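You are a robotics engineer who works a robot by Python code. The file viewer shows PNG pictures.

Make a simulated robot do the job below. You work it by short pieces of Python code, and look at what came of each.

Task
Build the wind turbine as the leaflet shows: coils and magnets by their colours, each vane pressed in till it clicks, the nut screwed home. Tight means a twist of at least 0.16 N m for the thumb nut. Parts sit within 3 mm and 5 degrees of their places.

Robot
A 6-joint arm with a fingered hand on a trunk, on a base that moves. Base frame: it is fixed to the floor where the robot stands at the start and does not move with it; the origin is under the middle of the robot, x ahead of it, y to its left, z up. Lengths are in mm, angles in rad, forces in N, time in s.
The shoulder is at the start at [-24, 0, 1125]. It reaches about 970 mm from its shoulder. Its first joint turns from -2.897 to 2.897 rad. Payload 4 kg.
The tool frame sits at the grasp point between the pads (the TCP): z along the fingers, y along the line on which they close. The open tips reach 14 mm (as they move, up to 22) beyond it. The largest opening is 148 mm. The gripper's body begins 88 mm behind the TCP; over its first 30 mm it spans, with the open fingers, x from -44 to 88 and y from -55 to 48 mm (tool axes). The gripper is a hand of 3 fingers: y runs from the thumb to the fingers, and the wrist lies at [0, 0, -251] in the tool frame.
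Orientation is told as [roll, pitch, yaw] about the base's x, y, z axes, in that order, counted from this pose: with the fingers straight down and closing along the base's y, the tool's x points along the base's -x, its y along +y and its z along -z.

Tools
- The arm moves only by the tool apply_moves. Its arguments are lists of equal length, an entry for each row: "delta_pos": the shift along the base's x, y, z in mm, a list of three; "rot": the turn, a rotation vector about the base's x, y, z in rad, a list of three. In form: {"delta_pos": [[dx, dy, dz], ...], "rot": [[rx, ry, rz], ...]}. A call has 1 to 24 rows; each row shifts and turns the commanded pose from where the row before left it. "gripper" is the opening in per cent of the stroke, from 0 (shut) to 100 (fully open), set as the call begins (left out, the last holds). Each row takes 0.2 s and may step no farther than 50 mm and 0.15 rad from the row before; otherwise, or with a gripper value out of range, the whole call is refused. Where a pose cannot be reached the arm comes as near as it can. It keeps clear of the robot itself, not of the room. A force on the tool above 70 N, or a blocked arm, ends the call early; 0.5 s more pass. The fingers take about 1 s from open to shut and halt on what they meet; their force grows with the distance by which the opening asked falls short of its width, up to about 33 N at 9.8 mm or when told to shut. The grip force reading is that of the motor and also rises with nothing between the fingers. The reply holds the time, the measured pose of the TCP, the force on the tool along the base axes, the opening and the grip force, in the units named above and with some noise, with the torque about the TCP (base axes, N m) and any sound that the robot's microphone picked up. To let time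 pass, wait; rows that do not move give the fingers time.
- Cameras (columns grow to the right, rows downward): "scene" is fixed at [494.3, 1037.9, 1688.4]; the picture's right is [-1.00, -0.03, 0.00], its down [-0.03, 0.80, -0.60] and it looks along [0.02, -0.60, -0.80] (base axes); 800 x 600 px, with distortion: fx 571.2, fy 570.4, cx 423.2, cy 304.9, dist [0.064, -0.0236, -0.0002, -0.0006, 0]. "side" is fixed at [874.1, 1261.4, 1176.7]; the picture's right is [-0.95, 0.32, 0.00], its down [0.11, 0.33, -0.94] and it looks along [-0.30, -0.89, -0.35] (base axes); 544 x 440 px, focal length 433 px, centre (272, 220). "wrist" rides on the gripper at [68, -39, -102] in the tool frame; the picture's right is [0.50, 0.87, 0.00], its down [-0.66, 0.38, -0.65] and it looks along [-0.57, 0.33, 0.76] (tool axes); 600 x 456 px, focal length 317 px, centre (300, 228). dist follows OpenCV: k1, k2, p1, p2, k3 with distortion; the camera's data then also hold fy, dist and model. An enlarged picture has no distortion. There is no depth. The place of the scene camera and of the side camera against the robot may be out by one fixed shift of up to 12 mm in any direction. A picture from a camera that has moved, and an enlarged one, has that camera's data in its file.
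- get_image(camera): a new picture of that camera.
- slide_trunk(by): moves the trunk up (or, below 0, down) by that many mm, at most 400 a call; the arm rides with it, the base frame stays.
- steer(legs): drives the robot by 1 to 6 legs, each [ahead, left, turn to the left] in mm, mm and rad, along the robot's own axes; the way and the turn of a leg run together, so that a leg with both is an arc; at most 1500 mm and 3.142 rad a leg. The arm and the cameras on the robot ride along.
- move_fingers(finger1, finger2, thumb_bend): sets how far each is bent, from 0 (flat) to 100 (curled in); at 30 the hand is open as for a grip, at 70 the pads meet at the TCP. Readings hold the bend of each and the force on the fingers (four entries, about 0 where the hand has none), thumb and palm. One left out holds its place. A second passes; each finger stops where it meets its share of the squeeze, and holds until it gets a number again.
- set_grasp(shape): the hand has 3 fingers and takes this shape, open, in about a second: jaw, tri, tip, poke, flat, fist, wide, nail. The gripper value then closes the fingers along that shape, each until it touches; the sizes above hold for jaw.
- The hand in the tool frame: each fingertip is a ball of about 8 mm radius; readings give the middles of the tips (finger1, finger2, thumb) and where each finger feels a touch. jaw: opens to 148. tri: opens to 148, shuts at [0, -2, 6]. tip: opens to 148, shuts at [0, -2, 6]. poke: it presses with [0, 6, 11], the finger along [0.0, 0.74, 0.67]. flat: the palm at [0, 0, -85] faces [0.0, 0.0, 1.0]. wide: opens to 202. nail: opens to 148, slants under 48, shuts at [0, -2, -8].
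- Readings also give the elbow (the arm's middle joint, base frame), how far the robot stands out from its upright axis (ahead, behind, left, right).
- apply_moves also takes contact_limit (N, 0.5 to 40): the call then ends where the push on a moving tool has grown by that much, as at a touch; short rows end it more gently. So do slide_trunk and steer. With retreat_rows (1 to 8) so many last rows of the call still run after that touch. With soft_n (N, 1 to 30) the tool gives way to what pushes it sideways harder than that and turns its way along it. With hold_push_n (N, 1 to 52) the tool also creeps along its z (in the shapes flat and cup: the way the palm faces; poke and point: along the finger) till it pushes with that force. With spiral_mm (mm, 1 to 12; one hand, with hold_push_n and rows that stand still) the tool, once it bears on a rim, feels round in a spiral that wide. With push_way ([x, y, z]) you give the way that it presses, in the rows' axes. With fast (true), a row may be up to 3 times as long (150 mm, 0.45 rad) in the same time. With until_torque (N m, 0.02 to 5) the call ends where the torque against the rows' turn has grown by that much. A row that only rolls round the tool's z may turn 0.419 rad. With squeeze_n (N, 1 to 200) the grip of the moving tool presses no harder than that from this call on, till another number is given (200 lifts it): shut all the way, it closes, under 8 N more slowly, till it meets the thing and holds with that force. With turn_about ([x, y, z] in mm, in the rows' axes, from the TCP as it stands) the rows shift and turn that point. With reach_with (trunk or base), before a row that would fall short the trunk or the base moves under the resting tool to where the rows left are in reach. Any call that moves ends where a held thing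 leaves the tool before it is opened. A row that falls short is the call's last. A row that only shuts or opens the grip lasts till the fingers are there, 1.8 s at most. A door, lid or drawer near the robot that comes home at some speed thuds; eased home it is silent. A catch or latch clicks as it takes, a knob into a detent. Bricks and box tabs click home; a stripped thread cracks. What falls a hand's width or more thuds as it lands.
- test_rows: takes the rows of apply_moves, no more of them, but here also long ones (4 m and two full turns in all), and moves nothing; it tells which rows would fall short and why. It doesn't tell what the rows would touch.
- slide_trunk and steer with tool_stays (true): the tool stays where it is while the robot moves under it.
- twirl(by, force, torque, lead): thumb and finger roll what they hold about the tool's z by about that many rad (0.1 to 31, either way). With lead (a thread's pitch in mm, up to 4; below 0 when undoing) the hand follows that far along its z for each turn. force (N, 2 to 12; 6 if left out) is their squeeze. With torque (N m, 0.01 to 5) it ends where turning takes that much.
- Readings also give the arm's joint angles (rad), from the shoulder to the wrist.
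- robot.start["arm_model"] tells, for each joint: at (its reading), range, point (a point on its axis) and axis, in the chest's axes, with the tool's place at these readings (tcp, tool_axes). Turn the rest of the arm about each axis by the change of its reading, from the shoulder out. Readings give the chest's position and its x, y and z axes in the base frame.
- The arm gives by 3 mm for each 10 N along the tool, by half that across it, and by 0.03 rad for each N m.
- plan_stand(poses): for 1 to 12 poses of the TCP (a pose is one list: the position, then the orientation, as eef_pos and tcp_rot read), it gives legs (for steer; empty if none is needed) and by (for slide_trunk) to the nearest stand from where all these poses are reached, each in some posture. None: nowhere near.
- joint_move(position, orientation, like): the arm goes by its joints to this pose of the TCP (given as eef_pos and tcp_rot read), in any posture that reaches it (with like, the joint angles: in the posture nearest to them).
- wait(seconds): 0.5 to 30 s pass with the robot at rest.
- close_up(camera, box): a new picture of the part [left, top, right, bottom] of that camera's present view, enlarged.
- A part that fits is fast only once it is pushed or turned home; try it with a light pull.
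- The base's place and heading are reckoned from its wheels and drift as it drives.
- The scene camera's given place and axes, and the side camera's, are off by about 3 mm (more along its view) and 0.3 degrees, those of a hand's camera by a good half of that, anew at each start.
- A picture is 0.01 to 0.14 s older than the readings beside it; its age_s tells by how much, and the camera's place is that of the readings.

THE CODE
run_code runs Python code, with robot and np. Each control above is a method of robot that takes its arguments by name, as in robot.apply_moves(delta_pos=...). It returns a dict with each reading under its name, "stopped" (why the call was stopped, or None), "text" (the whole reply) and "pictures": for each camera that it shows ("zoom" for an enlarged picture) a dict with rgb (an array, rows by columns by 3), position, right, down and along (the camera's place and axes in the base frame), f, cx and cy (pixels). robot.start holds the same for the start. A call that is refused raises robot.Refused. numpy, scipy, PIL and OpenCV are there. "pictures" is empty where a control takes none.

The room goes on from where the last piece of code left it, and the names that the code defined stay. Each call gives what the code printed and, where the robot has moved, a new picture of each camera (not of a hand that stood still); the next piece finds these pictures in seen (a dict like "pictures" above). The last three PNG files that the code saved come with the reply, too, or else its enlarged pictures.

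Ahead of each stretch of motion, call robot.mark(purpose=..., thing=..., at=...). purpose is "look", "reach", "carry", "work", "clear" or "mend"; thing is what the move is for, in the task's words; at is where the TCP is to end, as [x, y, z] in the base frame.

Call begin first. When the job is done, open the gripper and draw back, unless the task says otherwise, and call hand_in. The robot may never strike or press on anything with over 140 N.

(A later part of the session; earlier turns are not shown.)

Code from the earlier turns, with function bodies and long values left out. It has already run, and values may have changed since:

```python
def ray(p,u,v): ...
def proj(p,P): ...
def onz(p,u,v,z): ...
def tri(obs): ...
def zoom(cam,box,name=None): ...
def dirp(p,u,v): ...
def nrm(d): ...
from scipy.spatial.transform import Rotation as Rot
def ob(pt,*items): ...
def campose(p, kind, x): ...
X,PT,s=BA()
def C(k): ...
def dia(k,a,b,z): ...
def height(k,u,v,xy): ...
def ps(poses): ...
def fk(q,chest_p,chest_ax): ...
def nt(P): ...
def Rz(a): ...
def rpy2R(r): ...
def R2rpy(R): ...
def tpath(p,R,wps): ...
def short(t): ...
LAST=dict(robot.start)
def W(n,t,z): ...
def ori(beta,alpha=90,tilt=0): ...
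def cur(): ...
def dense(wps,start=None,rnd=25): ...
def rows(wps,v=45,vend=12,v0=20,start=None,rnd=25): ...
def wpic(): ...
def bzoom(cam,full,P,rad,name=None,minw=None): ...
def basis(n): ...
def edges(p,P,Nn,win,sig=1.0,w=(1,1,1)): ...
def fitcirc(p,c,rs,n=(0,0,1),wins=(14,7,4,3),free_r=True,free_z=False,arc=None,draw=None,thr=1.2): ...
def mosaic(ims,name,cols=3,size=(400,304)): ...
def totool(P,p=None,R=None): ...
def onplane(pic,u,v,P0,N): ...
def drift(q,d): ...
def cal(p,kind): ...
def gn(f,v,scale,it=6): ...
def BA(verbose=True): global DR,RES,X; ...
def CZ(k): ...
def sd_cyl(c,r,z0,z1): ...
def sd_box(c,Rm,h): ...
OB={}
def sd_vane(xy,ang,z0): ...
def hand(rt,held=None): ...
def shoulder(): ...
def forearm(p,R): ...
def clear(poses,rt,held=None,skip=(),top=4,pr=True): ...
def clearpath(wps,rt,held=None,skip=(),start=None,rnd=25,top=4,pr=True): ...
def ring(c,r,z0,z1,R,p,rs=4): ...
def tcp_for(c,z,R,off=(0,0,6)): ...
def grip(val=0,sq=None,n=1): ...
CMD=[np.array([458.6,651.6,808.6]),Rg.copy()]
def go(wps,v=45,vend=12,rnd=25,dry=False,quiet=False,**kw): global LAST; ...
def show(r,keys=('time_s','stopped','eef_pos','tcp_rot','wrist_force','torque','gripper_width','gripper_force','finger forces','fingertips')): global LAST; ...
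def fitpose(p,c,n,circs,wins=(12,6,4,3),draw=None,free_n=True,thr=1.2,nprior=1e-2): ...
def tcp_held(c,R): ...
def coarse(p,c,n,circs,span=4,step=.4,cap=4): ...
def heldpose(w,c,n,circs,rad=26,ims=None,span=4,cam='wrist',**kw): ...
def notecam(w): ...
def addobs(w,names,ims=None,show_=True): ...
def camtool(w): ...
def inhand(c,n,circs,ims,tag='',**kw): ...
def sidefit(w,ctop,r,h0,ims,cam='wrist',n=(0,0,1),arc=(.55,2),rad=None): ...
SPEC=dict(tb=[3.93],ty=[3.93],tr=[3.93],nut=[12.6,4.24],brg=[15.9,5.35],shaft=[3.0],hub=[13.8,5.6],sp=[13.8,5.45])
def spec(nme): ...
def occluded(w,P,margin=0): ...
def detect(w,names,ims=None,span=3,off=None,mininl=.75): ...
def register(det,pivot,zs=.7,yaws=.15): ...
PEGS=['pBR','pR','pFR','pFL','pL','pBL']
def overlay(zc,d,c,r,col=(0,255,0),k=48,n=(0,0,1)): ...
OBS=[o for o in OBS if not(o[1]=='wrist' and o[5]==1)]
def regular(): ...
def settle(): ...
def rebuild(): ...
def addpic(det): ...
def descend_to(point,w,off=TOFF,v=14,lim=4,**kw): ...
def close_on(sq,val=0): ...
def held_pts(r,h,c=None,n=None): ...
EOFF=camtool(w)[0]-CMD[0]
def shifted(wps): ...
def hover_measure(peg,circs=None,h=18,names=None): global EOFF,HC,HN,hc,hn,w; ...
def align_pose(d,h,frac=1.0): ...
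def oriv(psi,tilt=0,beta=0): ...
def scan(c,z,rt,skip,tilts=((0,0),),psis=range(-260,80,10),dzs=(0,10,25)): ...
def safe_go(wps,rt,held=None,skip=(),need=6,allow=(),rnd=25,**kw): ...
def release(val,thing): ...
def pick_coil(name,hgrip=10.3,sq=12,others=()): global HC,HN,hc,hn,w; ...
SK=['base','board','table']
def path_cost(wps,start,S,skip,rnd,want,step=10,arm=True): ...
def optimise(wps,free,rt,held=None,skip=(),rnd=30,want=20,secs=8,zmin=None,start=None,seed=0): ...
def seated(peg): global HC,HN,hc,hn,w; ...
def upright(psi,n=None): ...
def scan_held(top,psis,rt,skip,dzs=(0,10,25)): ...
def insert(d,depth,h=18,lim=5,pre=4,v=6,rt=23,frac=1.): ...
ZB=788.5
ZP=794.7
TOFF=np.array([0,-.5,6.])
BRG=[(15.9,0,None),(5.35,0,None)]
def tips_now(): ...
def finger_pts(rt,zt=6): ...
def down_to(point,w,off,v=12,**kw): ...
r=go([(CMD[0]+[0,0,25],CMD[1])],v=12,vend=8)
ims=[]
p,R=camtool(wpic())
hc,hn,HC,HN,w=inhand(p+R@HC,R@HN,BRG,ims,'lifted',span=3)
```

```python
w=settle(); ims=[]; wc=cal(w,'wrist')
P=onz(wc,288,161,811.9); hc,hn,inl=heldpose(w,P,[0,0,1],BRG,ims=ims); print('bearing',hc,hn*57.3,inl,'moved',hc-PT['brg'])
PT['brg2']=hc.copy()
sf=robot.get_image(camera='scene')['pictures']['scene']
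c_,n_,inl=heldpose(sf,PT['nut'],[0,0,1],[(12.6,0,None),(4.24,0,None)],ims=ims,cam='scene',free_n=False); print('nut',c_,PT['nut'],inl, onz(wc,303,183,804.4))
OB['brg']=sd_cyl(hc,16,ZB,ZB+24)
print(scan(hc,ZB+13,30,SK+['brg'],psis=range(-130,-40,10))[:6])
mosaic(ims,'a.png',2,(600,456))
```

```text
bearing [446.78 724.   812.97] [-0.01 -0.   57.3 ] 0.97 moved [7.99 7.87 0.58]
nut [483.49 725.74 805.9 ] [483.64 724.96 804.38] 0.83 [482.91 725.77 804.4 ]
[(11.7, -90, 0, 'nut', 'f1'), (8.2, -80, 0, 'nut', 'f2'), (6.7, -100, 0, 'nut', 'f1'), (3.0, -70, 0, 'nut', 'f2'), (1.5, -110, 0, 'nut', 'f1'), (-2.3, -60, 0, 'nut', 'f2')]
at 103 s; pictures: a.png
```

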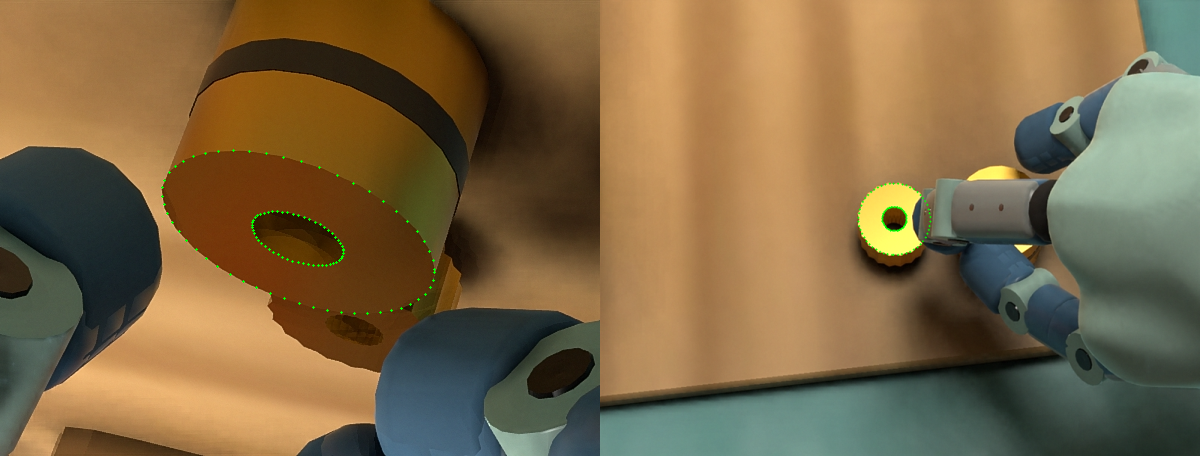

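```python
PT['brg']=PT['brg2'].copy(); OBS=[o for o in OBS if o[0]!='brg' or o[5]==0]
for i,o in enumerate(OBS):
    if o[0]=='brg': OBS[i]=('brg0',)+o[1:]
PT['brg0']=np.array([438.8,716.1,812.4])
p,R=camtool(wpic()); Q=oriv(-90); pre=tcp_for(PT['brg'],ZB+14+28,Q)
robot.mark(purpose='mend',thing='bearing',at=(pre-[0,0,28]).tolist())
wps=[(p+[0,0,16],R),(pre+[0,0,12],Q),(pre,Q)]
r=safe_go(wps,30,skip=SK,allow=['brg'],vend=6,rnd=12,v=40,gripper=31,squeeze_n=12)
print(r['shape'])
def pick_round(name,circs,h,hgrip,sq=12,others=(),span=3):
    global hc,hn,HC,HN,w
    w=settle(); notecam(w); ims=[]
    det=detect(w,list(others),ims); addpic(det)
    hc,hn,inl=heldpose(w,PT[name],[0,0,1],circs,ims=ims,free_n=False,span=span); print(name,hc,hc-PT[name],inl)
    assert inl>.75 and np.linalg.norm(hc-PT[name])<5
    r=descend_to(hc-[0,0,h-hgrip],w,off=TOFF); assert not r['stopped']
    r=close_on(sq)
    hc,hn,HC,HN,w=inhand(hc,[0,0,1],circs,ims,'gripped',span=3); mosaic(ims,'a.png',3)
pick_round('brg',BRG,24,13.5,sq=12)
```

```text
clear [('brg', (8.8, 'th', [625, 593, 834])), ('nut', (24.4, 'f1', [622, 580, 836])), ('v3', (102.2, 'body', [622, 580, 836])), ('v2', (113.9, 'body', [623, 580, 842])), ('v3h', (118.3, 'f2', [625, 593, 834])), ('mS2', (122.2, 'cam', [625, 593, 834]))] reach 491 512
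time_s=105.8 | stopped=None | eef_pos=[444.9, 725.4, 836.2] | tcp_rot=[0.003, -0.001, -1.574] | wrist_force=[0.7, -0.2, 0.2] | torque=[-0.02, -0.03, 0.01] | gripper_width=47.1 | gripper_force=0.1 | finger forces=[0.0, 0.0, 0.0, 0.1, 0.0, 0.1] | fingertips=[[26.8, 14.7, 6.2], [-26.7, 14.7, 6.2], [0.1, -30.7, 6.4]]
   err [-0.94  0.09 -0.85] [-0.06 -0.17 -0.18]
jaw
brg [447.16 725.95 811.83] [ 0.37  1.96 -1.13] 0.98
time_s=106.7 | stopped=None | eef_pos=[447.8, 725.0, 809.2] | tcp_rot=[0.003, -0.001, -1.576] | wrist_force=[-0.3, -1.3, 0.8] | torque=[-0.02, 0.03, -0.01] | gripper_width=47.1 | gripper_force=0.1 | finger forces=[0.1, 0.0, 0.1, 0.0, 0.1, 0.0] | fingertips=[[26.8, 14.7, 6.2], [-26.7, 14.7, 6.2], [0.1, -30.7, 6.4]]
   err [0.19 0.1  0.09] [-0.06 -0.17 -0.3 ]
time_s=108.1 | stopped=None | eef_pos=[447.6, 725.0, 809.2] | tcp_rot=[0.003, -0.001, -1.576] | wrist_force=[-0.4, -0.3, 0.3] | torque=[0.04, 0.03, -0.02] | gripper_width=27.5 | gripper_force=12.0 | finger forces=[8.3, 8.1, 0.0, 0.1, 8.3, 0.0] | fingertips=[[18.6, 10.4, 4.7], [-17.5, 12.0, 4.7], [-0.2, -20.1, 6.5]]
   >> ['mean force: [-0.16, 0.14, -0.05]', 'touch: [[12.7, 7.7, 5.4], [-13.5, 8.7, 4.9], [-0.2, -15.0, 6.8]]']
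gripped [449.28 724.76 811.77] tilt [-0.23 -0.03] 0.98 tool [-0.16  0.28 -3.94] [-0.12  0.05]
at 108 s; pictures: scene, wrist, side, a.png
```

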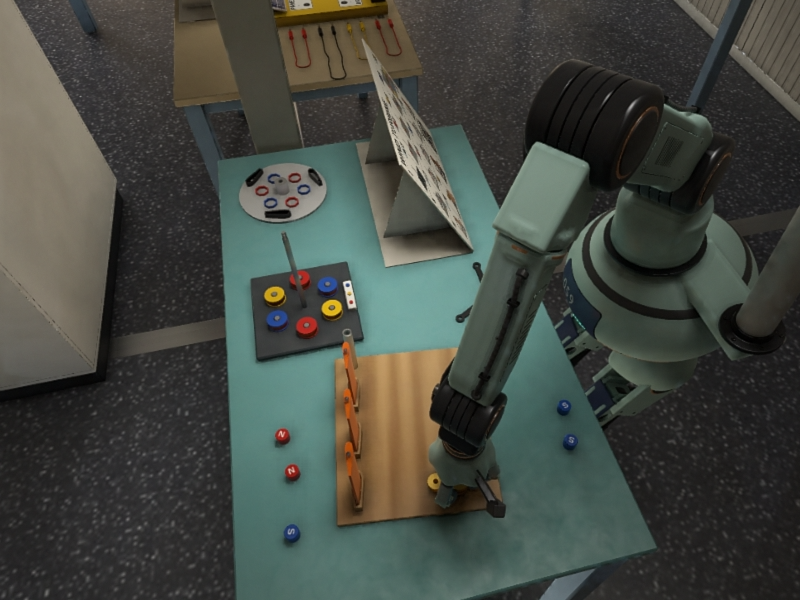

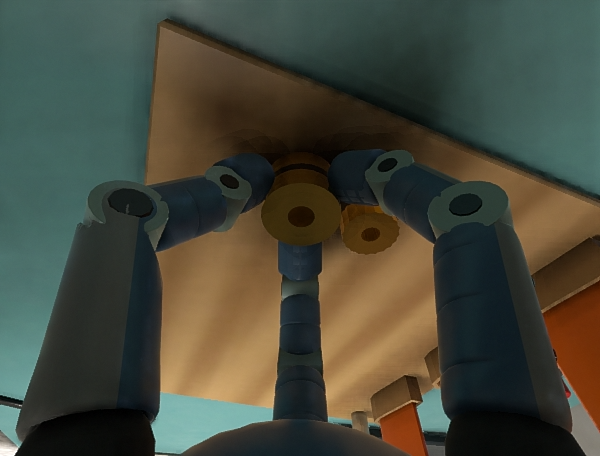

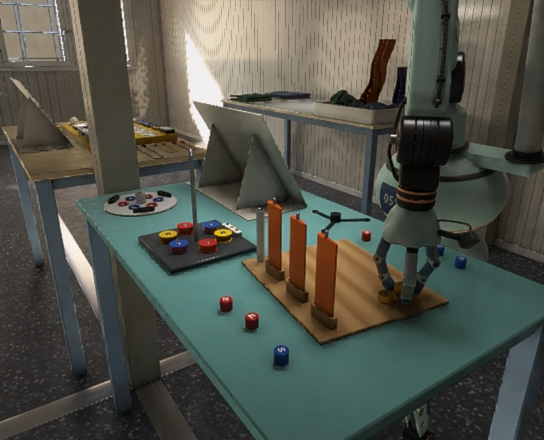

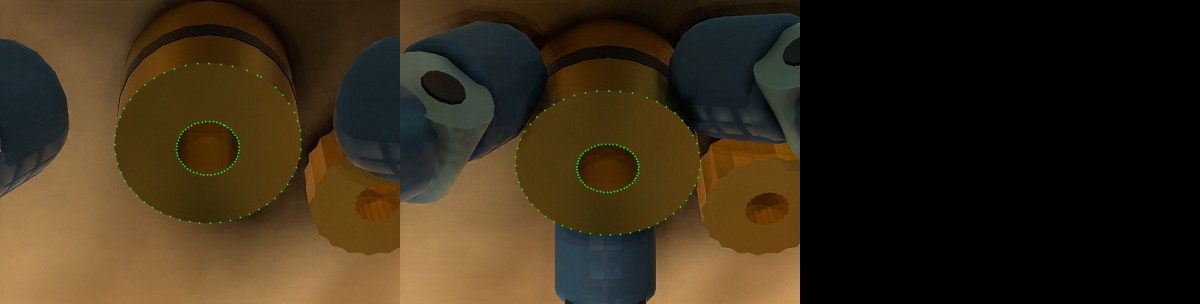

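```python
p,R=camtool(wpic()); Q=upright(-125)
SH=np.r_[PT['axis'][:2]*.5+PT['shaft'][:2]*.5,PT['shaft'][2]]
hov=tcp_held(SH+[0,0,24+45],Q)
robot.mark(purpose='carry',thing='bearing',at=(PT['axis']+[0,0,10]).tolist())
wps=[(p+[0,0,55],R),(W(645,440,960),oriv(-100)),(W(760,240,1066),Q),(hov,Q)]
r=safe_go(wps,21,held=held_pts(16,24),skip=SK+['brg'],v=36,vend=5,rnd=30,allow=['nut'])
ims=[]; w=settle(); p,R=camtool(w); hc,hn,HC,HN,w=inhand(p+R@HC,R@HN,BRG,ims,'held',span=2.5)
zb=bzoom('wrist',w,SH,10); zc=cal(zb,'wrist'); d=np.clip(zb['rgb']*1.5,0,255).astype(np.uint8); overlay(zc,d,SH,3); ims.append(d)
mosaic(ims,'a.png',2,(600,456))
```

```text
clear [('nut', (5.3, 'held', [625, 580, 820])), ('shaft', (43.3, 'held', [816, 179, 1066])), ('v1', (63.6, 'f1', [686, 368, 998])), ('v2', (84.9, 'f1', [659, 416, 973])), ('v3', (89.2, 'f1', [636, 503, 917])), ('tube', (95.3, 'held', [694, 354, 1005]))] reach 455 644
time_s=112.3 | stopped=None | eef_pos=[748.6, 383.0, 1065.6] | tcp_rot=[0.001, 0.0, -2.185] | wrist_force=[0.2, 0.2, -1.2] | torque=[0.01, 0.01, 0.03] | gripper_width=27.5 | gripper_force=11.8 | finger forces=[11.6, 11.2, 0.0, 0.0, 8.3, 0.0] | fingertips=[[18.3, 11.4, 5.1], [-17.5, 12.0, 4.7], [1.3, -19.1, 5.2]]
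   >> ['touch: [[13.5, 9.2, 5.2], [-12.8, 9.7, 5.0], [-0.4, -14.1, 5.2]]']
   err [ 0.77  0.79 -2.07] [ 0.1  -0.08 -0.19]
held [ 751.96  382.43 1070.35] tilt [ 0.83 -0.17] 0.97 tool [ 0.12  1.69 -4.06] [0.38 0.93]
at 112 s; pictures: scene, wrist, side, a.png
```

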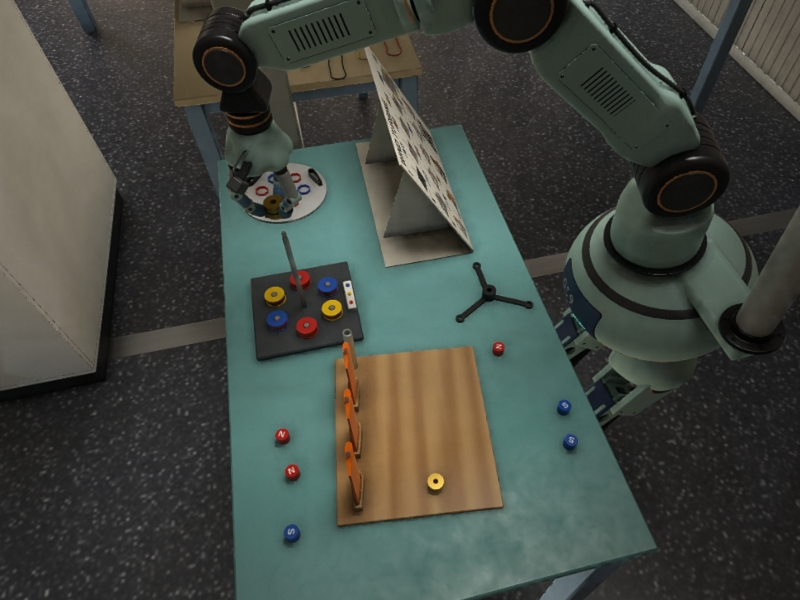

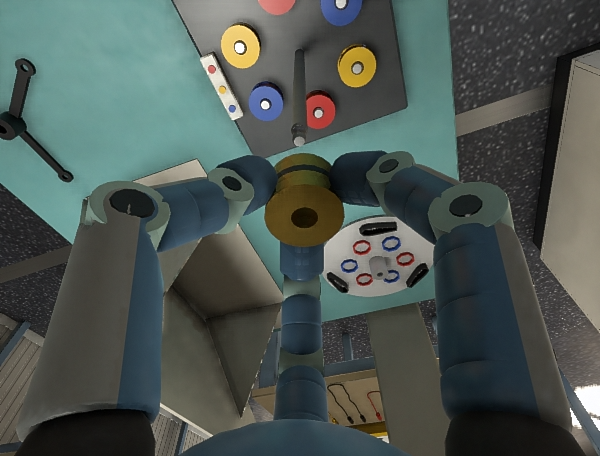

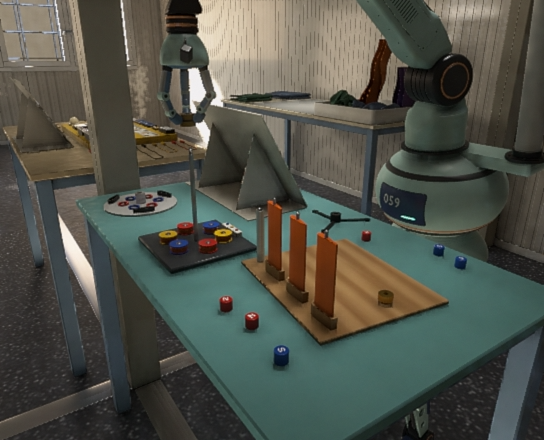

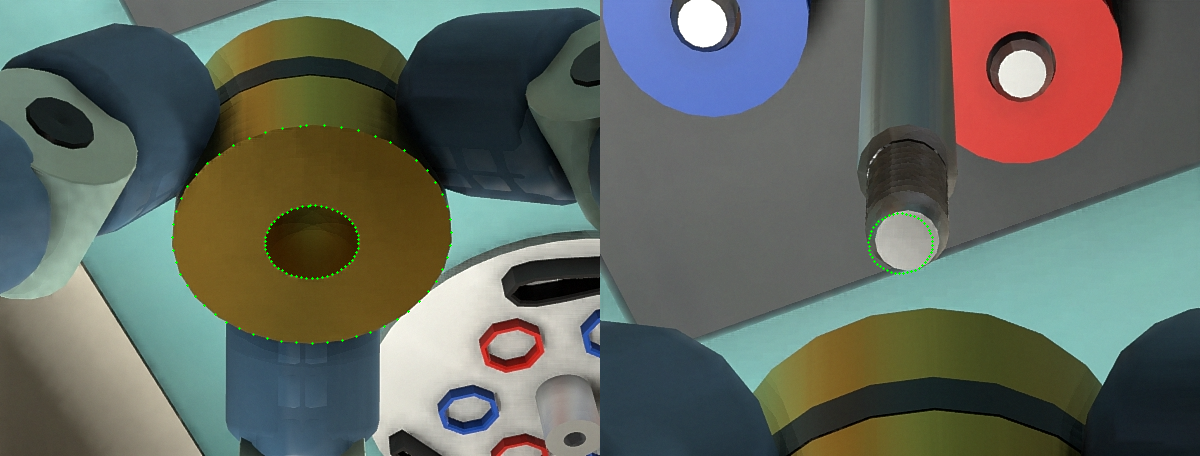

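```python
SPEC['shaft']=[2.9]; ims=[]
det=detect(w,PEGS+['shaft','hub','sp'],ims,span=2); addpic(det); mosaic(ims,'a.png',3)
v=register({k:det[k] for k in det if k in PEGS},PT['axis'])
z_,u_,v_=det['shaft']; o,dd=ray(cal(z_,'wrist'),u_,v_); ax=PT['axis']+v[:3]; t=((ax[:2]-o[:2])@dd[:2])/(dd[:2]@dd[:2]); print('tip by axis',o+t*dd,'axis',ax,'tip by z',onz(cal(z_,'wrist'),u_,v_,PT['shaft'][2]))
print('bearing bottom',hc-24*hn)
```

```text
pBR d [1.79 0.1  0.  ] [4.47] 1.0 
   pR d [ 1.59 -0.25  0.  ] [4.48] 1.0 
   pFR d [ 1.19 -0.22  0.  ] [4.49] 1.0 
   pFL d [0.99 0.13 0.  ] [4.49] 1.0 
   shaft d [0.31 0.72 0.  ] [2.98] 1.0 
   hub d [ 2.03 -0.65  0.  ] [13.94  5.29] 0.96 
   register [1.42 0.47 1.71 0.07] res 0.13
tip by axis [ 750.05  382.88 1002.73] axis [750.49 382.85 815.82] tip by z [ 750.    382.22 1001.33]
bearing bottom [ 751.62  382.5  1046.35]
at 112 s; pictures: a.png
```

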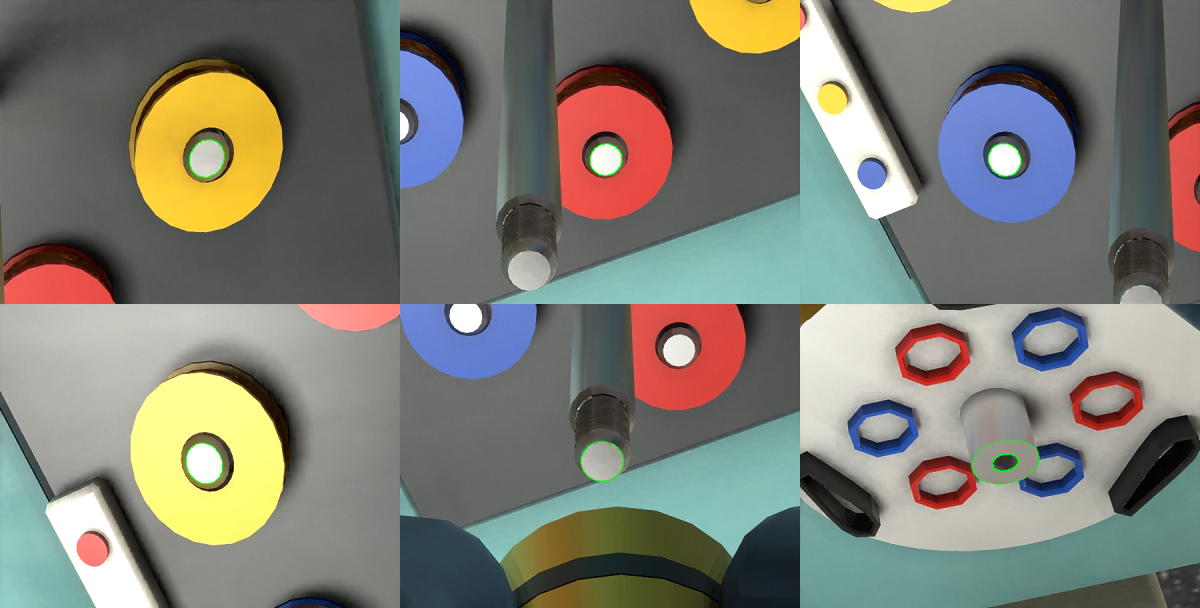

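```python
TIP=np.array([750.05,382.75,1002.4]); TIPOFF=TIP-(PT['axis']+v[:3]); print(TIPOFF)
d=TIP+[0,0,3]-(hc-24*hn); q,Q=align_pose(d,24)
r=go([(q+[0,0,15],Q),(q,Q)],v=16,vend=3,rnd=6)
def shaft_check(circs,h,names=PEGS,rad=26):
    global hc,hn,HC,HN,w,EOFF
    ims=[]; w=settle(); p,R=camtool(w); hc,hn,HC,HN,w=inhand(p+R@HC,R@HN,circs,ims,'held',span=2.5,rad=rad); EOFF=camtool(w)[0]-CMD[0]
    det=detect(w,names,ims,span=3); v=register(det,PT['axis']); mosaic(ims,'a.png',3)
    d=PT['axis']+v[:3]+TIPOFF-(hc-h*hn); print('to tip',d); return d
d=shaft_check(BRG,24)
zoom('side',[160,115,228,170],'b.png');
```

```text
[ -0.44  -0.1  186.58]
time_s=113.5 | stopped=None | eef_pos=[745.9, 381.7, 1025.7] | tcp_rot=[0.016, -0.001, -2.185] | wrist_force=[-0.6, 1.0, -1.4] | torque=[-0.02, 0.05, 0.02] | gripper_width=27.5 | gripper_force=11.7 | finger forces=[12.2, 12.0, 0.1, 0.0, 7.9, 0.1] | fingertips=[[17.7, 12.1, 4.6], [-17.5, 11.8, 5.2], [1.3, -19.1, 5.2]]
   >> ['touch: [[13.7, 10.0, 5.0], [-13.0, 11.1, 5.2], [0.0, -13.5, 4.9]]']
   err [-0.08 -0.82 -1.  ] [-0.28  0.08 -0.19]
held [ 748.67  382.   1028.4 ] tilt [ 0.57 -0.  ] 0.98 tool [ 0.12  2.25 -4.08] [0.29 1.33]
   pBR d [0.55 0.21 0.  ] [4.46] 1.0 
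   pR d [0.25 0.03 0.  ] [4.48] 1.0 
   pFR d [-0.05  0.19  0.  ] [4.48] 1.0 
   pFL d [-0.09  0.53  0.  ] [4.47] 1.0 
   register [ 0.23  0.7   1.37 -0.06] res 0.1
to tip [ 0.43  0.99 -2.34]
at 113 s; pictures: scene, wrist, side, a.png, b.png
```

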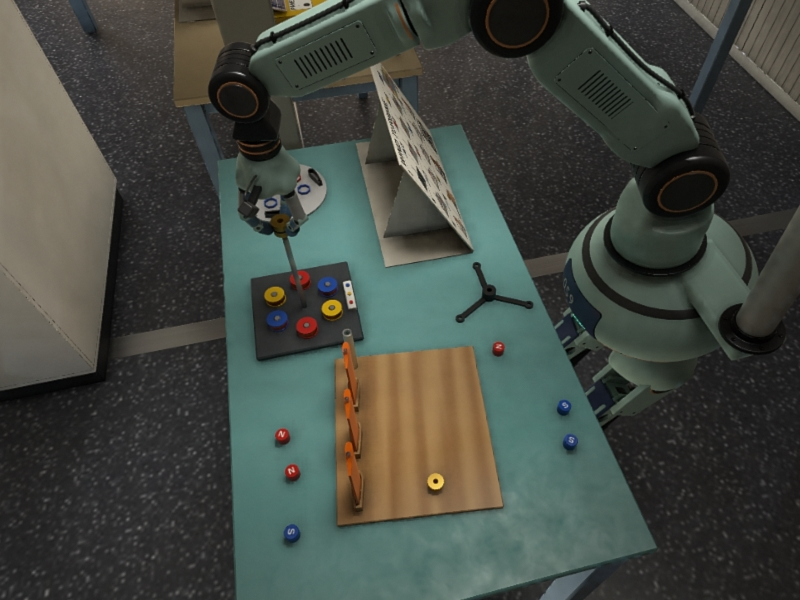

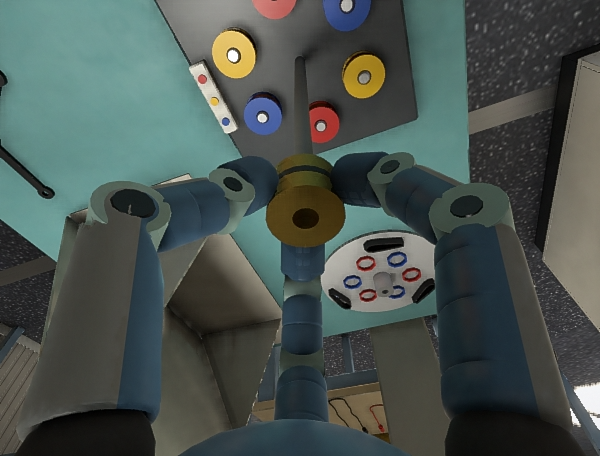

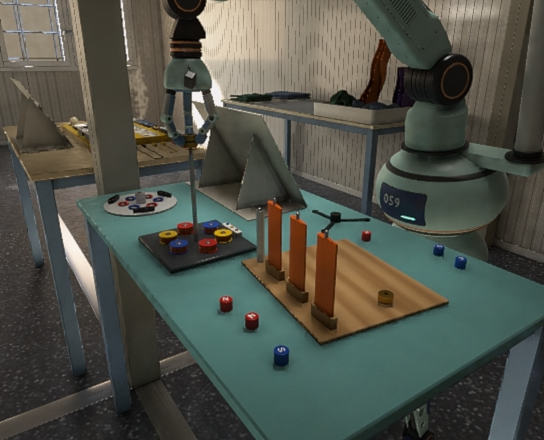

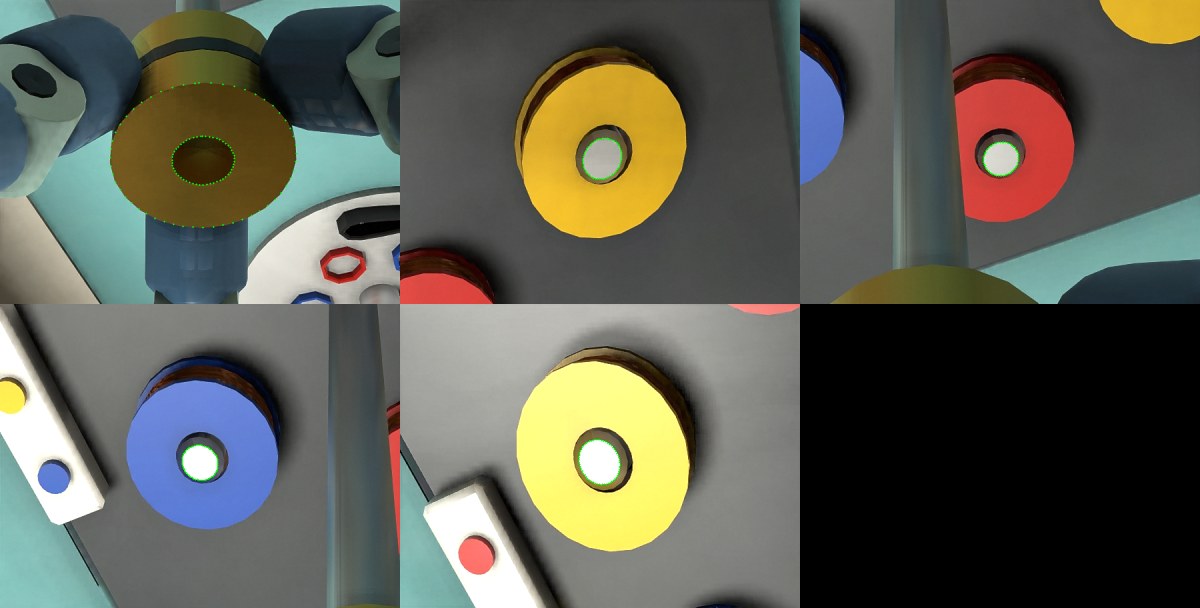

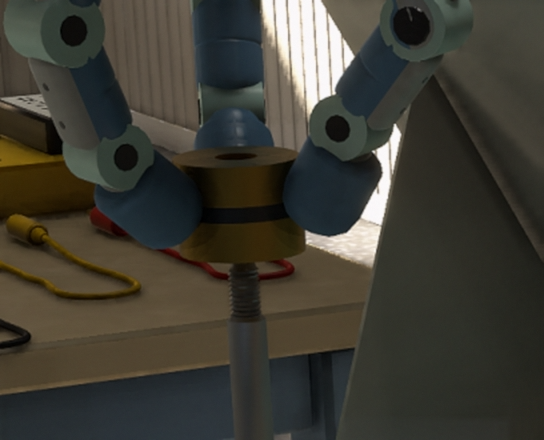

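```python
q,Q=align_pose(d,24)
p,R=camtool(w); drop=(p[2]+d[2])-(p[2]+d[2]+hc[2]*0-0)  # placeholder
zt=q[2]+EOFF[2]; L=zt-(1002-77); print(L)
r=go([(q+[0,0,1.5],Q),(q-[0,0,L],Q)],v=5,vend=4,rnd=0,contact_limit=6)
ims=[]; p,R=camtool(wpic()); print(p)
```

```text
96.92704533623532
time_s=118.2 | stopped=None | eef_pos=[747.3, 384.1, 924.6] | tcp_rot=[0.026, 0.006, -2.183] | wrist_force=[-0.5, 1.0, -0.8] | torque=[-0.01, 0.0, 0.0] | gripper_width=27.9 | gripper_force=12.1 | finger forces=[12.0, 11.8, 0.1, 0.0, 7.3, 0.1] | fingertips=[[17.7, 12.1, 4.6], [-17.8, 12.7, 6.0], [1.3, -19.1, 5.2]]
   >> ['touch: [[13.4, 10.0, 4.0], [-12.3, 10.5, 6.1], [-0.4, -12.9, 4.2]]']
   err [ 1.09  0.59 -2.81] [-0.28 -0.04 -0.08]
[747.54 383.73 926.03]
at 118 s; pictures: scene, wrist, side
```

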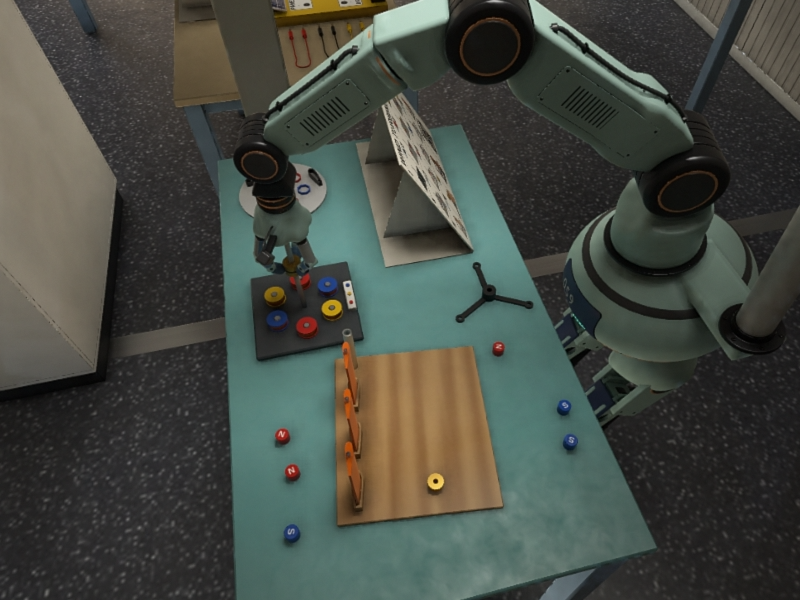

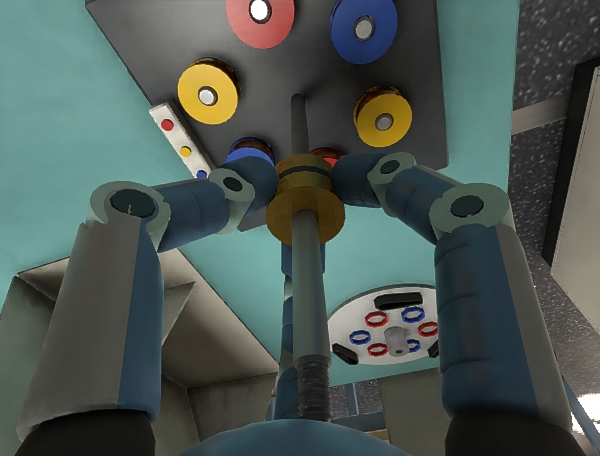

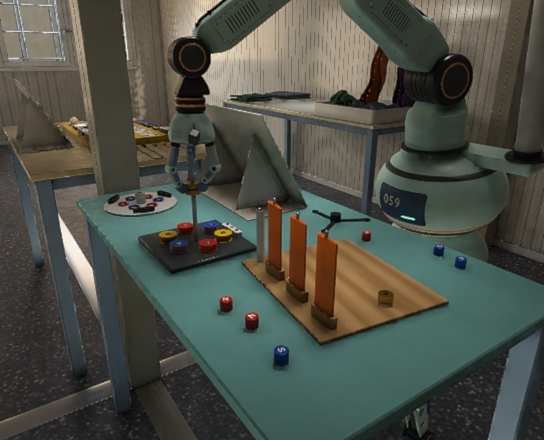

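```python
ims=[]; w=settle(); p,R=camtool(w); hc,hn,HC,HN,w=inhand(p+R@HC,R@HN,BRG[:1],ims,'held',span=2.5)
tipT=np.array(LAST['fingertips'][2]); T0=p+R@tipT; u=np.r_[(hc-T0)[:2],0]; dist=np.linalg.norm(u); u/=dist; print('push way',u,np.degrees(np.arctan2(u[1],u[0])),dist,'thumb above bottom',T0[2]-(hc[2]-24))
OB['shaft']=sd_cyl(hc,5,790,1002.5)
def lean_path(T0,R,u,axis_xy,tilt,dyaw,dz,k=8):
    ax=np.array([u[1],-u[0],0.]); out=[]; c=np.r_[axis_xy[:2],0]
    for s in np.linspace(0,1,k+1)[1:]:
        Y=Rz(dyaw*s); Q=Y@Rot.from_rotvec(ax*np.radians(tilt*s)).as_matrix()@R; T=Y@(T0-c)+c; out.append((T-Q@tipT,Q))
    out.append((out[-1][0]-[0,0,dz],out[-1][1])); return out
for tilt in (34,37):
  for dyaw in (0,-9):
    for left in (2,6,10):
        L=lean_path(T0,R,u,hc,tilt,dyaw,hc[2]-24-ZP-left)
        print(tilt,dyaw,left,end=' '); clearpath(L,(32,32,20),skip=['brg'],start=(p,R),rnd=0,top=4)
go([(q_-(p-CMD[0]),Q_) for q_,Q_ in L],dry=True,rnd=0)
```

```text
held [749.29 382.32 930.05] tilt [-0.2  -0.41] 0.95 tool [-0.12  2.36 -4.  ] [-0.1   1.61]
push way [ 0.78 -0.63  0.  ] -39.17291005926093 21.24519783551904 thumb above bottom 14.274285090667831
34 0 2 clear [('yel2', (-1.1, 'th', [819, 177, 826])), ('base', (6.6, 'th', [819, 177, 826])), ('pFL', (7.1, 'th', [819, 177, 826])), ('shaft', (8.0, 'th', [819, 177, 826]))] reach 510 609
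34 0 6 clear [('yel2', (2.1, 'th', [819, 177, 830])), ('shaft', (8.0, 'th', [819, 177, 830])), ('pFL', (9.1, 'th', [819, 177, 830])), ('base', (10.6, 'th', [819, 177, 830]))] reach 510 609
34 0 10 clear [('yel2', (5.5, 'th', [819, 177, 834])), ('shaft', (8.0, 'th', [819, 177, 834])), ('pFL', (11.6, 'th', [819, 177, 834])), ('red2', (12.8, 'th', [819, 177, 834]))] reach 510 609
34 -9 2 clear [('red2', (2.7, 'th', [820, 178, 826])), ('yel2', (3.9, 'th', [820, 178, 826])), ('base', (6.6, 'th', [820, 178, 826])), ('shaft', (8.0, 'th', [820, 178, 826]))] reach 531 609
34 -9 6 clear [('red2', (5.4, 'th', [820, 178, 830])), ('yel2', (6.4, 'th', [820, 178, 830])), ('shaft', (8.0, 'th', [820, 178, 830])), ('base', (10.6, 'th', [820, 178, 830]))] reach 531 609
34 -9 10 clear [('shaft', (8.0, 'th', [820, 178, 834])), ('red2', (8.1, 'th', [820, 178, 834])), ('yel2', (9.0, 'th', [820, 178, 834])), ('base', (14.6, 'th', [820, 178, 834]))] reach 531 609
37 0 2 clear [('yel2', (-2.3, 'th', [818, 178, 827])), ('pFL', (6.4, 'th', [818, 178, 827])), ('base', (6.6, 'th', [818, 178, 827])), ('shaft', (7.9, 'th', [818, 178, 936]))] reach 503 609
37 0 6 clear [('yel2', (1.1, 'th', [818, 178, 831])), ('shaft', (7.9, 'th', [818, 178, 936])), ('pFL', (8.2, 'th', [818, 178, 831])), ('red2', (10.1, 'th', [818, 178, 831]))] reach 503 609
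37 0 10 clear [('yel2', (4.5, 'th', [818, 178, 835])), ('shaft', (7.9, 'th', [818, 178, 936])), ('pFL', (10.5, 'th', [818, 178, 835])), ('red2', (12.1, 'th', [818, 178, 835]))] reach 503 609
37 -9 2 clear [('red2', (1.9, 'th', [820, 179, 827])), ('yel2', (3.2, 'th', [820, 179, 827])), ('base', (6.6, 'th', [820, 179, 827])), ('shaft', (7.9, 'th', [820, 178, 936]))] reach 526 609
37 -9 6 clear [('red2', (4.4, 'th', [820, 179, 831])), ('yel2', (5.5, 'th', [820, 179, 831])), ('shaft', (7.9, 'th', [820, 178, 936])), ('base', (10.6, 'th', [820, 179, 831]))] reach 526 609
37 -9 10 clear [('red2', (7.3, 'th', [820, 179, 835])), ('shaft', (7.9, 'th', [820, 178, 936])), ('yel2', (8.2, 'th', [820, 179, 835])), ('base', (14.6, 'th', [820, 179, 835]))] reach 526 609
11 rows: every row is in reach
at 118 s; pictures: scene, wrist, side, 606_zoom.png
```

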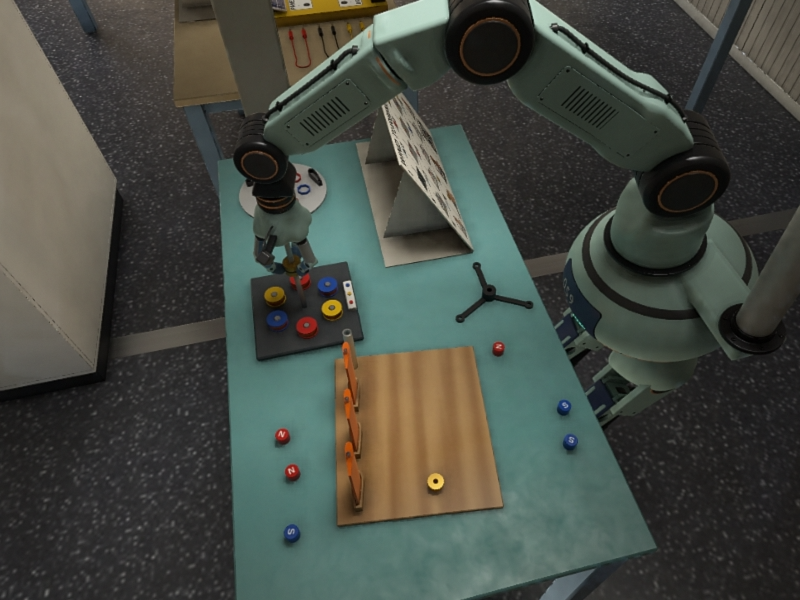

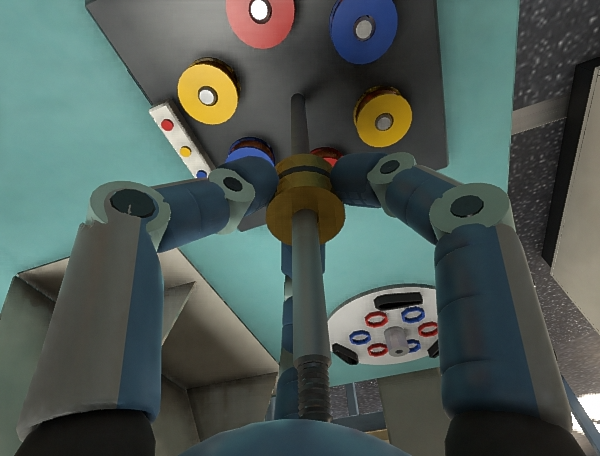

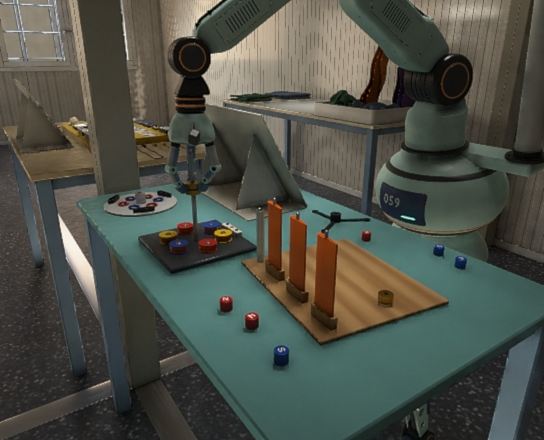

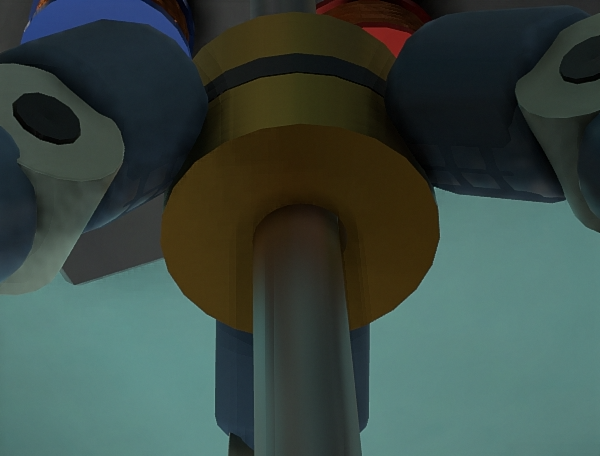

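```python
az=np.radians(-38); u=np.array([np.cos(az),np.sin(az),0])
r=show(robot.apply_moves(delta_pos=[[0,0,0]]*3,rot=[[0,0,0]]*3,hold_push_n=5,push_way=u.tolist())); CMD[:]=cur()
r=show(robot.move_fingers(finger1=57,finger2=57)); print(r['bend'])
```

```text
time_s=119.2 | stopped=None | eef_pos=[746.9, 383.0, 923.5] | tcp_rot=[0.025, 0.006, -2.182] | wrist_force=[-3.8, 2.8, 0.0] | torque=[0.01, 0.0, 0.02] | gripper_width=26.7 | gripper_force=11.8 | finger forces=[11.6, 11.0, 0.0, 0.0, 8.3, 0.0] | fingertips=[[17.7, 12.1, 4.6], [-17.8, 12.7, 6.0], [1.3, -19.1, 5.2]]
   >> ['mean force: [-2.08, 1.81, -1.59]', 'touch: [[13.5, 9.7, 5.2], [-13.3, 10.7, 5.2], [-0.4, -14.3, 5.0]]']
time_s=120.1 | stopped=None | eef_pos=[747.5, 382.6, 925.0] | tcp_rot=[0.027, 0.006, -2.182] | wrist_force=[-0.9, 0.6, -0.5] | torque=[0.05, 0.02, 0.01] | gripper_width=31.9 | gripper_force=0.8 | finger forces=[0.0, 0.0, 0.0, 0.0, 1.8, 0.1] | fingertips=[[27.5, 17.3, 5.5], [-25.8, 17.1, 4.9], [0.2, -22.2, 5.4]]
   >> ['mean force: [-1.98, 1.6, -0.74]', 'touch: [-, -, [-0.5, -15.1, 6.7]]']
[57.0, 57.0, 63.0]
at 120 s; pictures: scene, wrist, side
```

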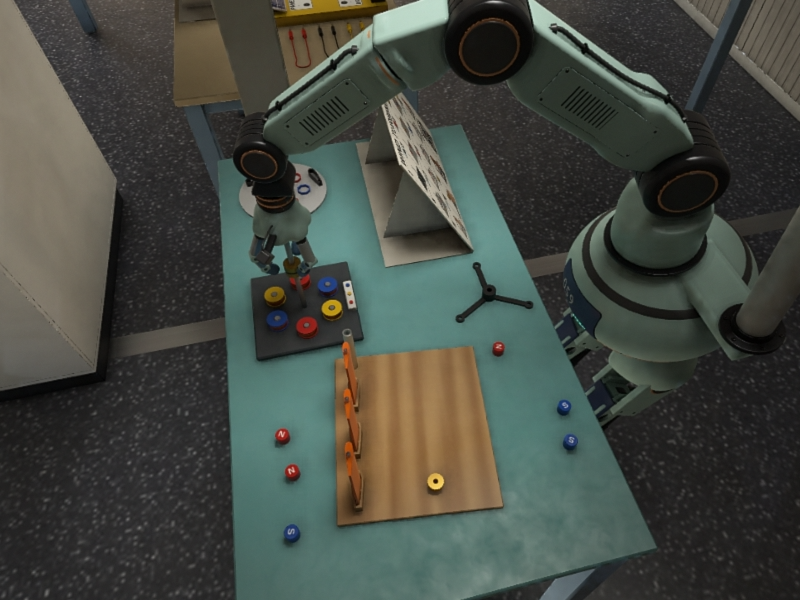

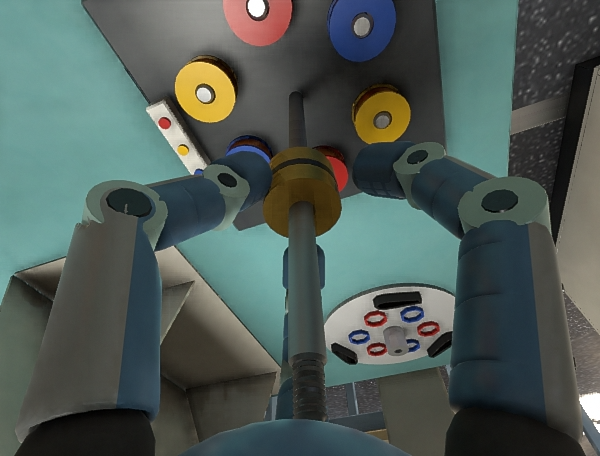

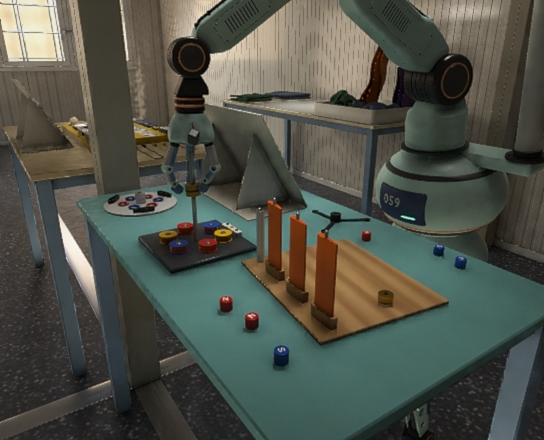

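```python
w=wpic(); p,R=camtool(w); tipT=np.array(LAST['fingertips'][2]); T0=p+R@tipT
L=lean_path(T0,R,u,hc,35,-6,0,k=9)[:-1]
dp=[[0,0,0]]*2; dr=[[0,0,0]]*2; pp,RR=p,R
for q_,Q_ in L: dp.append((q_-pp).tolist()); dr.append(Rot.from_matrix(Q_@RR.T).as_rotvec().tolist()); pp,RR=q_,Q_
az=np.radians(-40); u2=np.array([np.cos(az),np.sin(az),0])
r=show(robot.apply_moves(delta_pos=dp,rot=dr,hold_push_n=6,push_way=u2.tolist())); CMD[:]=cur()
w=wpic(); p,R=camtool(w); print('thumb',p+R@np.array(LAST['fingertips'][2]),'was',T0)
zoom('side',[160,160,228,215],'b.png');
```

```text
time_s=122.8 | stopped=None | eef_pos=[746.5, 384.2, 937.1] | tcp_rot=[0.631, -0.021, -2.292] | wrist_force=[-9.1, 5.6, 0.3] | torque=[0.11, 0.14, -0.02] | gripper_width=36.9 | gripper_force=5.7 | finger forces=[0.1, 0.0, 0.1, 0.0, 9.7, 0.1] | fingertips=[[27.5, 17.3, 5.5], [-27.2, 18.2, 5.1], [-0.4, -27.1, 7.6]]
   >> ['touch: [-, -, [0.0, -22.7, 9.9]]']
thumb [734.19 394.45 913.97] was [731.28 394.07 918.31]
at 123 s; pictures: scene, wrist, side, b.png
```

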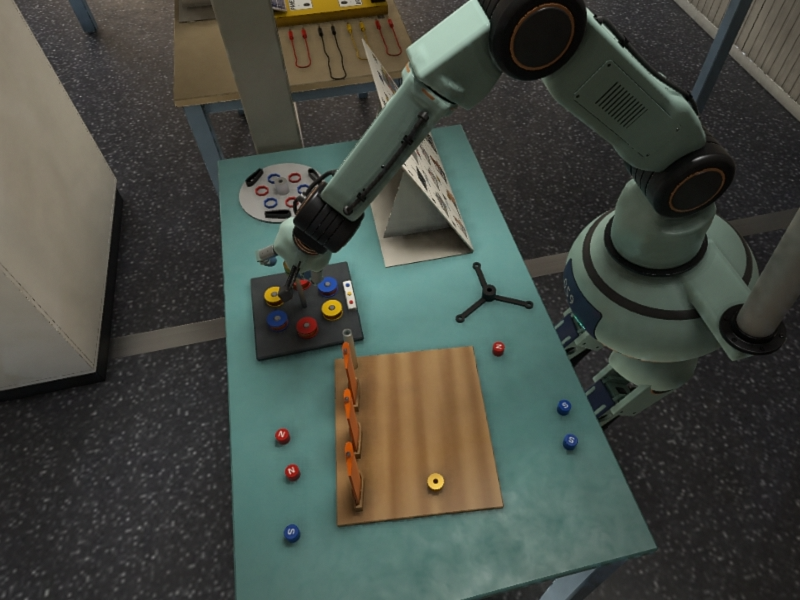

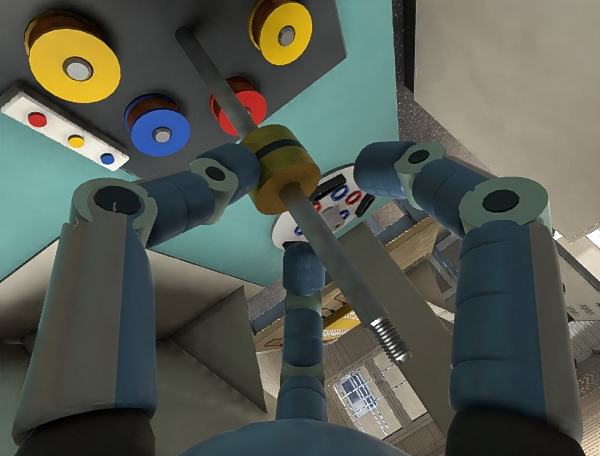

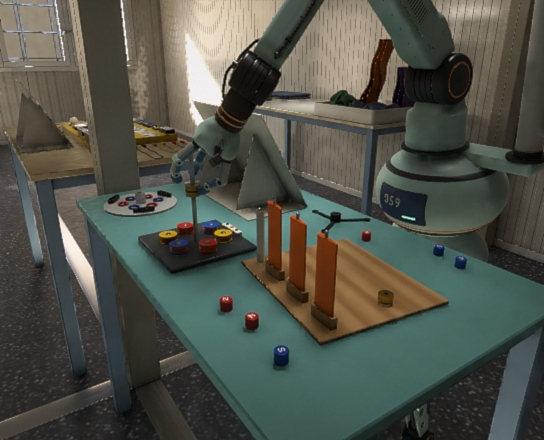

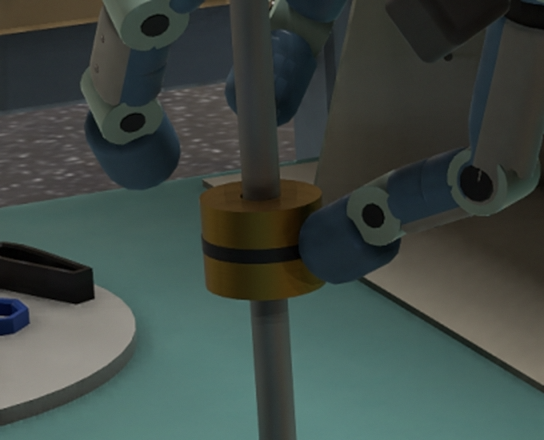

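```python
def scene_pts(names):
    sf=robot.get_image(camera='scene')['pictures']['scene']; out={}
    for nme in names:
        z=bzoom('scene',sf,PT[nme],10); zc=cal(z,'scene'); c=coarse(zc,PT[nme],[0,0,1],[(r_,0,None) for r_ in spec(nme)],span=3,step=.3); c,rs,inl=fitcirc(zc,c,spec(nme),wins=(4,3),thr=.6); out[nme]=(c-PT[nme]).round(2).tolist()+[round(inl,2)]
    print(out)
scene_pts(['pBL','pL','pFL','tr'])
ims=[]; hc,hn,HC,HN,w=inhand(hc-[0,0,3],[0,0,1],BRG[:1],ims,'bearing',span=3,free_n=False); mosaic(ims,'a.png',1,(600,456))
p,R=camtool(w); OB['shaft']=sd_cyl(hc,5,790,1002.5)
T=p+R@np.array(LAST['fingertips'][2]); print('thumb above bottom',T[2]-(hc[2]-24))
for left in (3,6,9):
    S_,nm_=hand((32,32,27)); print(left,end=' '); clearpath([(p-[0,0,hc[2]-24-ZP-left],R)],(32,32,27),skip=['brg'],start=(p,R),rnd=0,top=4)
P_=S_[nm_=='body',:3]@R.T+p; print('body-shaft',(np.linalg.norm(P_[:,:2]-hc[:2],axis=1)-9).min())
```

```text
{'pBL': [0.29, 0.06, 0.0, 1.0], 'pL': [0.03, -0.1, 0.0, 1.0], 'pFL': [-0.09, -0.68, 0.0, 0.73], 'tr': [-0.19, 0.38, 0.0, 0.93]}
bearing [749.09 381.28 923.82] tilt [0. 0.] 0.99 tool [-0.67 -5.22 11.39] [-1.23 33.74]
thumb above bottom 14.172986532777713
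3 clear [('yel2', (5.8, 'th', [823, 172, 834])), ('shaft', (7.3, 'th', [823, 172, 834])), ('red2', (8.8, 'th', [823, 172, 834])), ('base', (10.0, 'th', [823, 172, 834]))] reach 523 530
6 clear [('shaft', (7.3, 'th', [823, 172, 837])), ('yel2', (8.0, 'th', [823, 172, 837])), ('red2', (10.7, 'th', [823, 172, 837])), ('base', (13.0, 'th', [823, 172, 837]))] reach 523 530
9 clear [('shaft', (7.3, 'th', [823, 172, 840])), ('yel2', (10.3, 'th', [823, 172, 840])), ('red2', (12.7, 'th', [823, 172, 840])), ('base', (16.0, 'th', [823, 172, 840]))] reach 523 529
body-shaft 10.587249787641085
at 123 s; pictures: a.png
```

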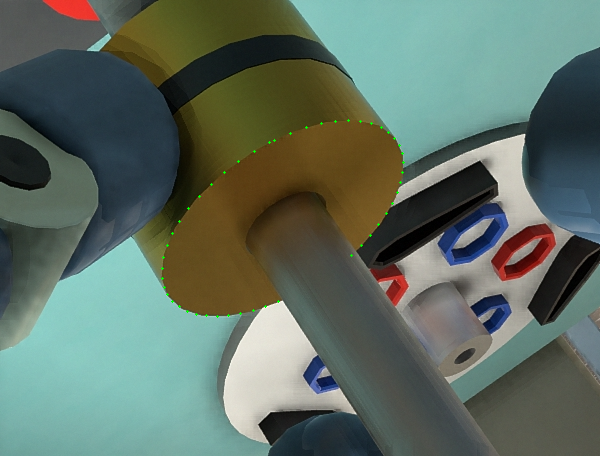

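```python
D=hc[2]-24-ZP-1.5; st_=np.array([4,8,11,12,12,12,12,11,9,6,4,2.]); st_*=D/st_.sum()
r=show(robot.apply_moves(delta_pos=[[0,0,-s_] for s_ in st_],rot=[[0,0,0]]*len(st_),hold_push_n=5.5,push_way=u2.tolist())); CMD[:]=cur()
ims=[]; hc,hn,HC,HN,w=inhand(np.r_[hc[:2],ZP+25],[0,0,1],BRG[:1],ims,'bearing',span=3,free_n=False); mosaic(ims,'a.png',1,(600,456))
zoom('side',[160,205,228,260],'b.png');
```

```text
time_s=125.5 | stopped=None | eef_pos=[744.2, 387.0, 832.8] | tcp_rot=[0.633, -0.021, -2.294] | wrist_force=[-4.3, 3.6, 0.4] | torque=[0.1, 0.08, 0.01] | gripper_width=33.9 | gripper_force=4.1 | finger forces=[0.1, 0.1, 0.1, 0.0, 5.8, 0.0] | fingertips=[[27.5, 17.3, 5.5], [-27.2, 18.2, 5.1], [0.5, -23.7, 6.3]]
   >> ['touch: [-, -, [0.1, -19.2, 9.8]]']
bearing [749.08 383.41 820.18] tilt [0. 0.] 0.46 tool [ 0.74 -3.64 13.  ] [-1.17 33.9 ]
at 126 s; pictures: scene, wrist, side, a.png, b.png
```

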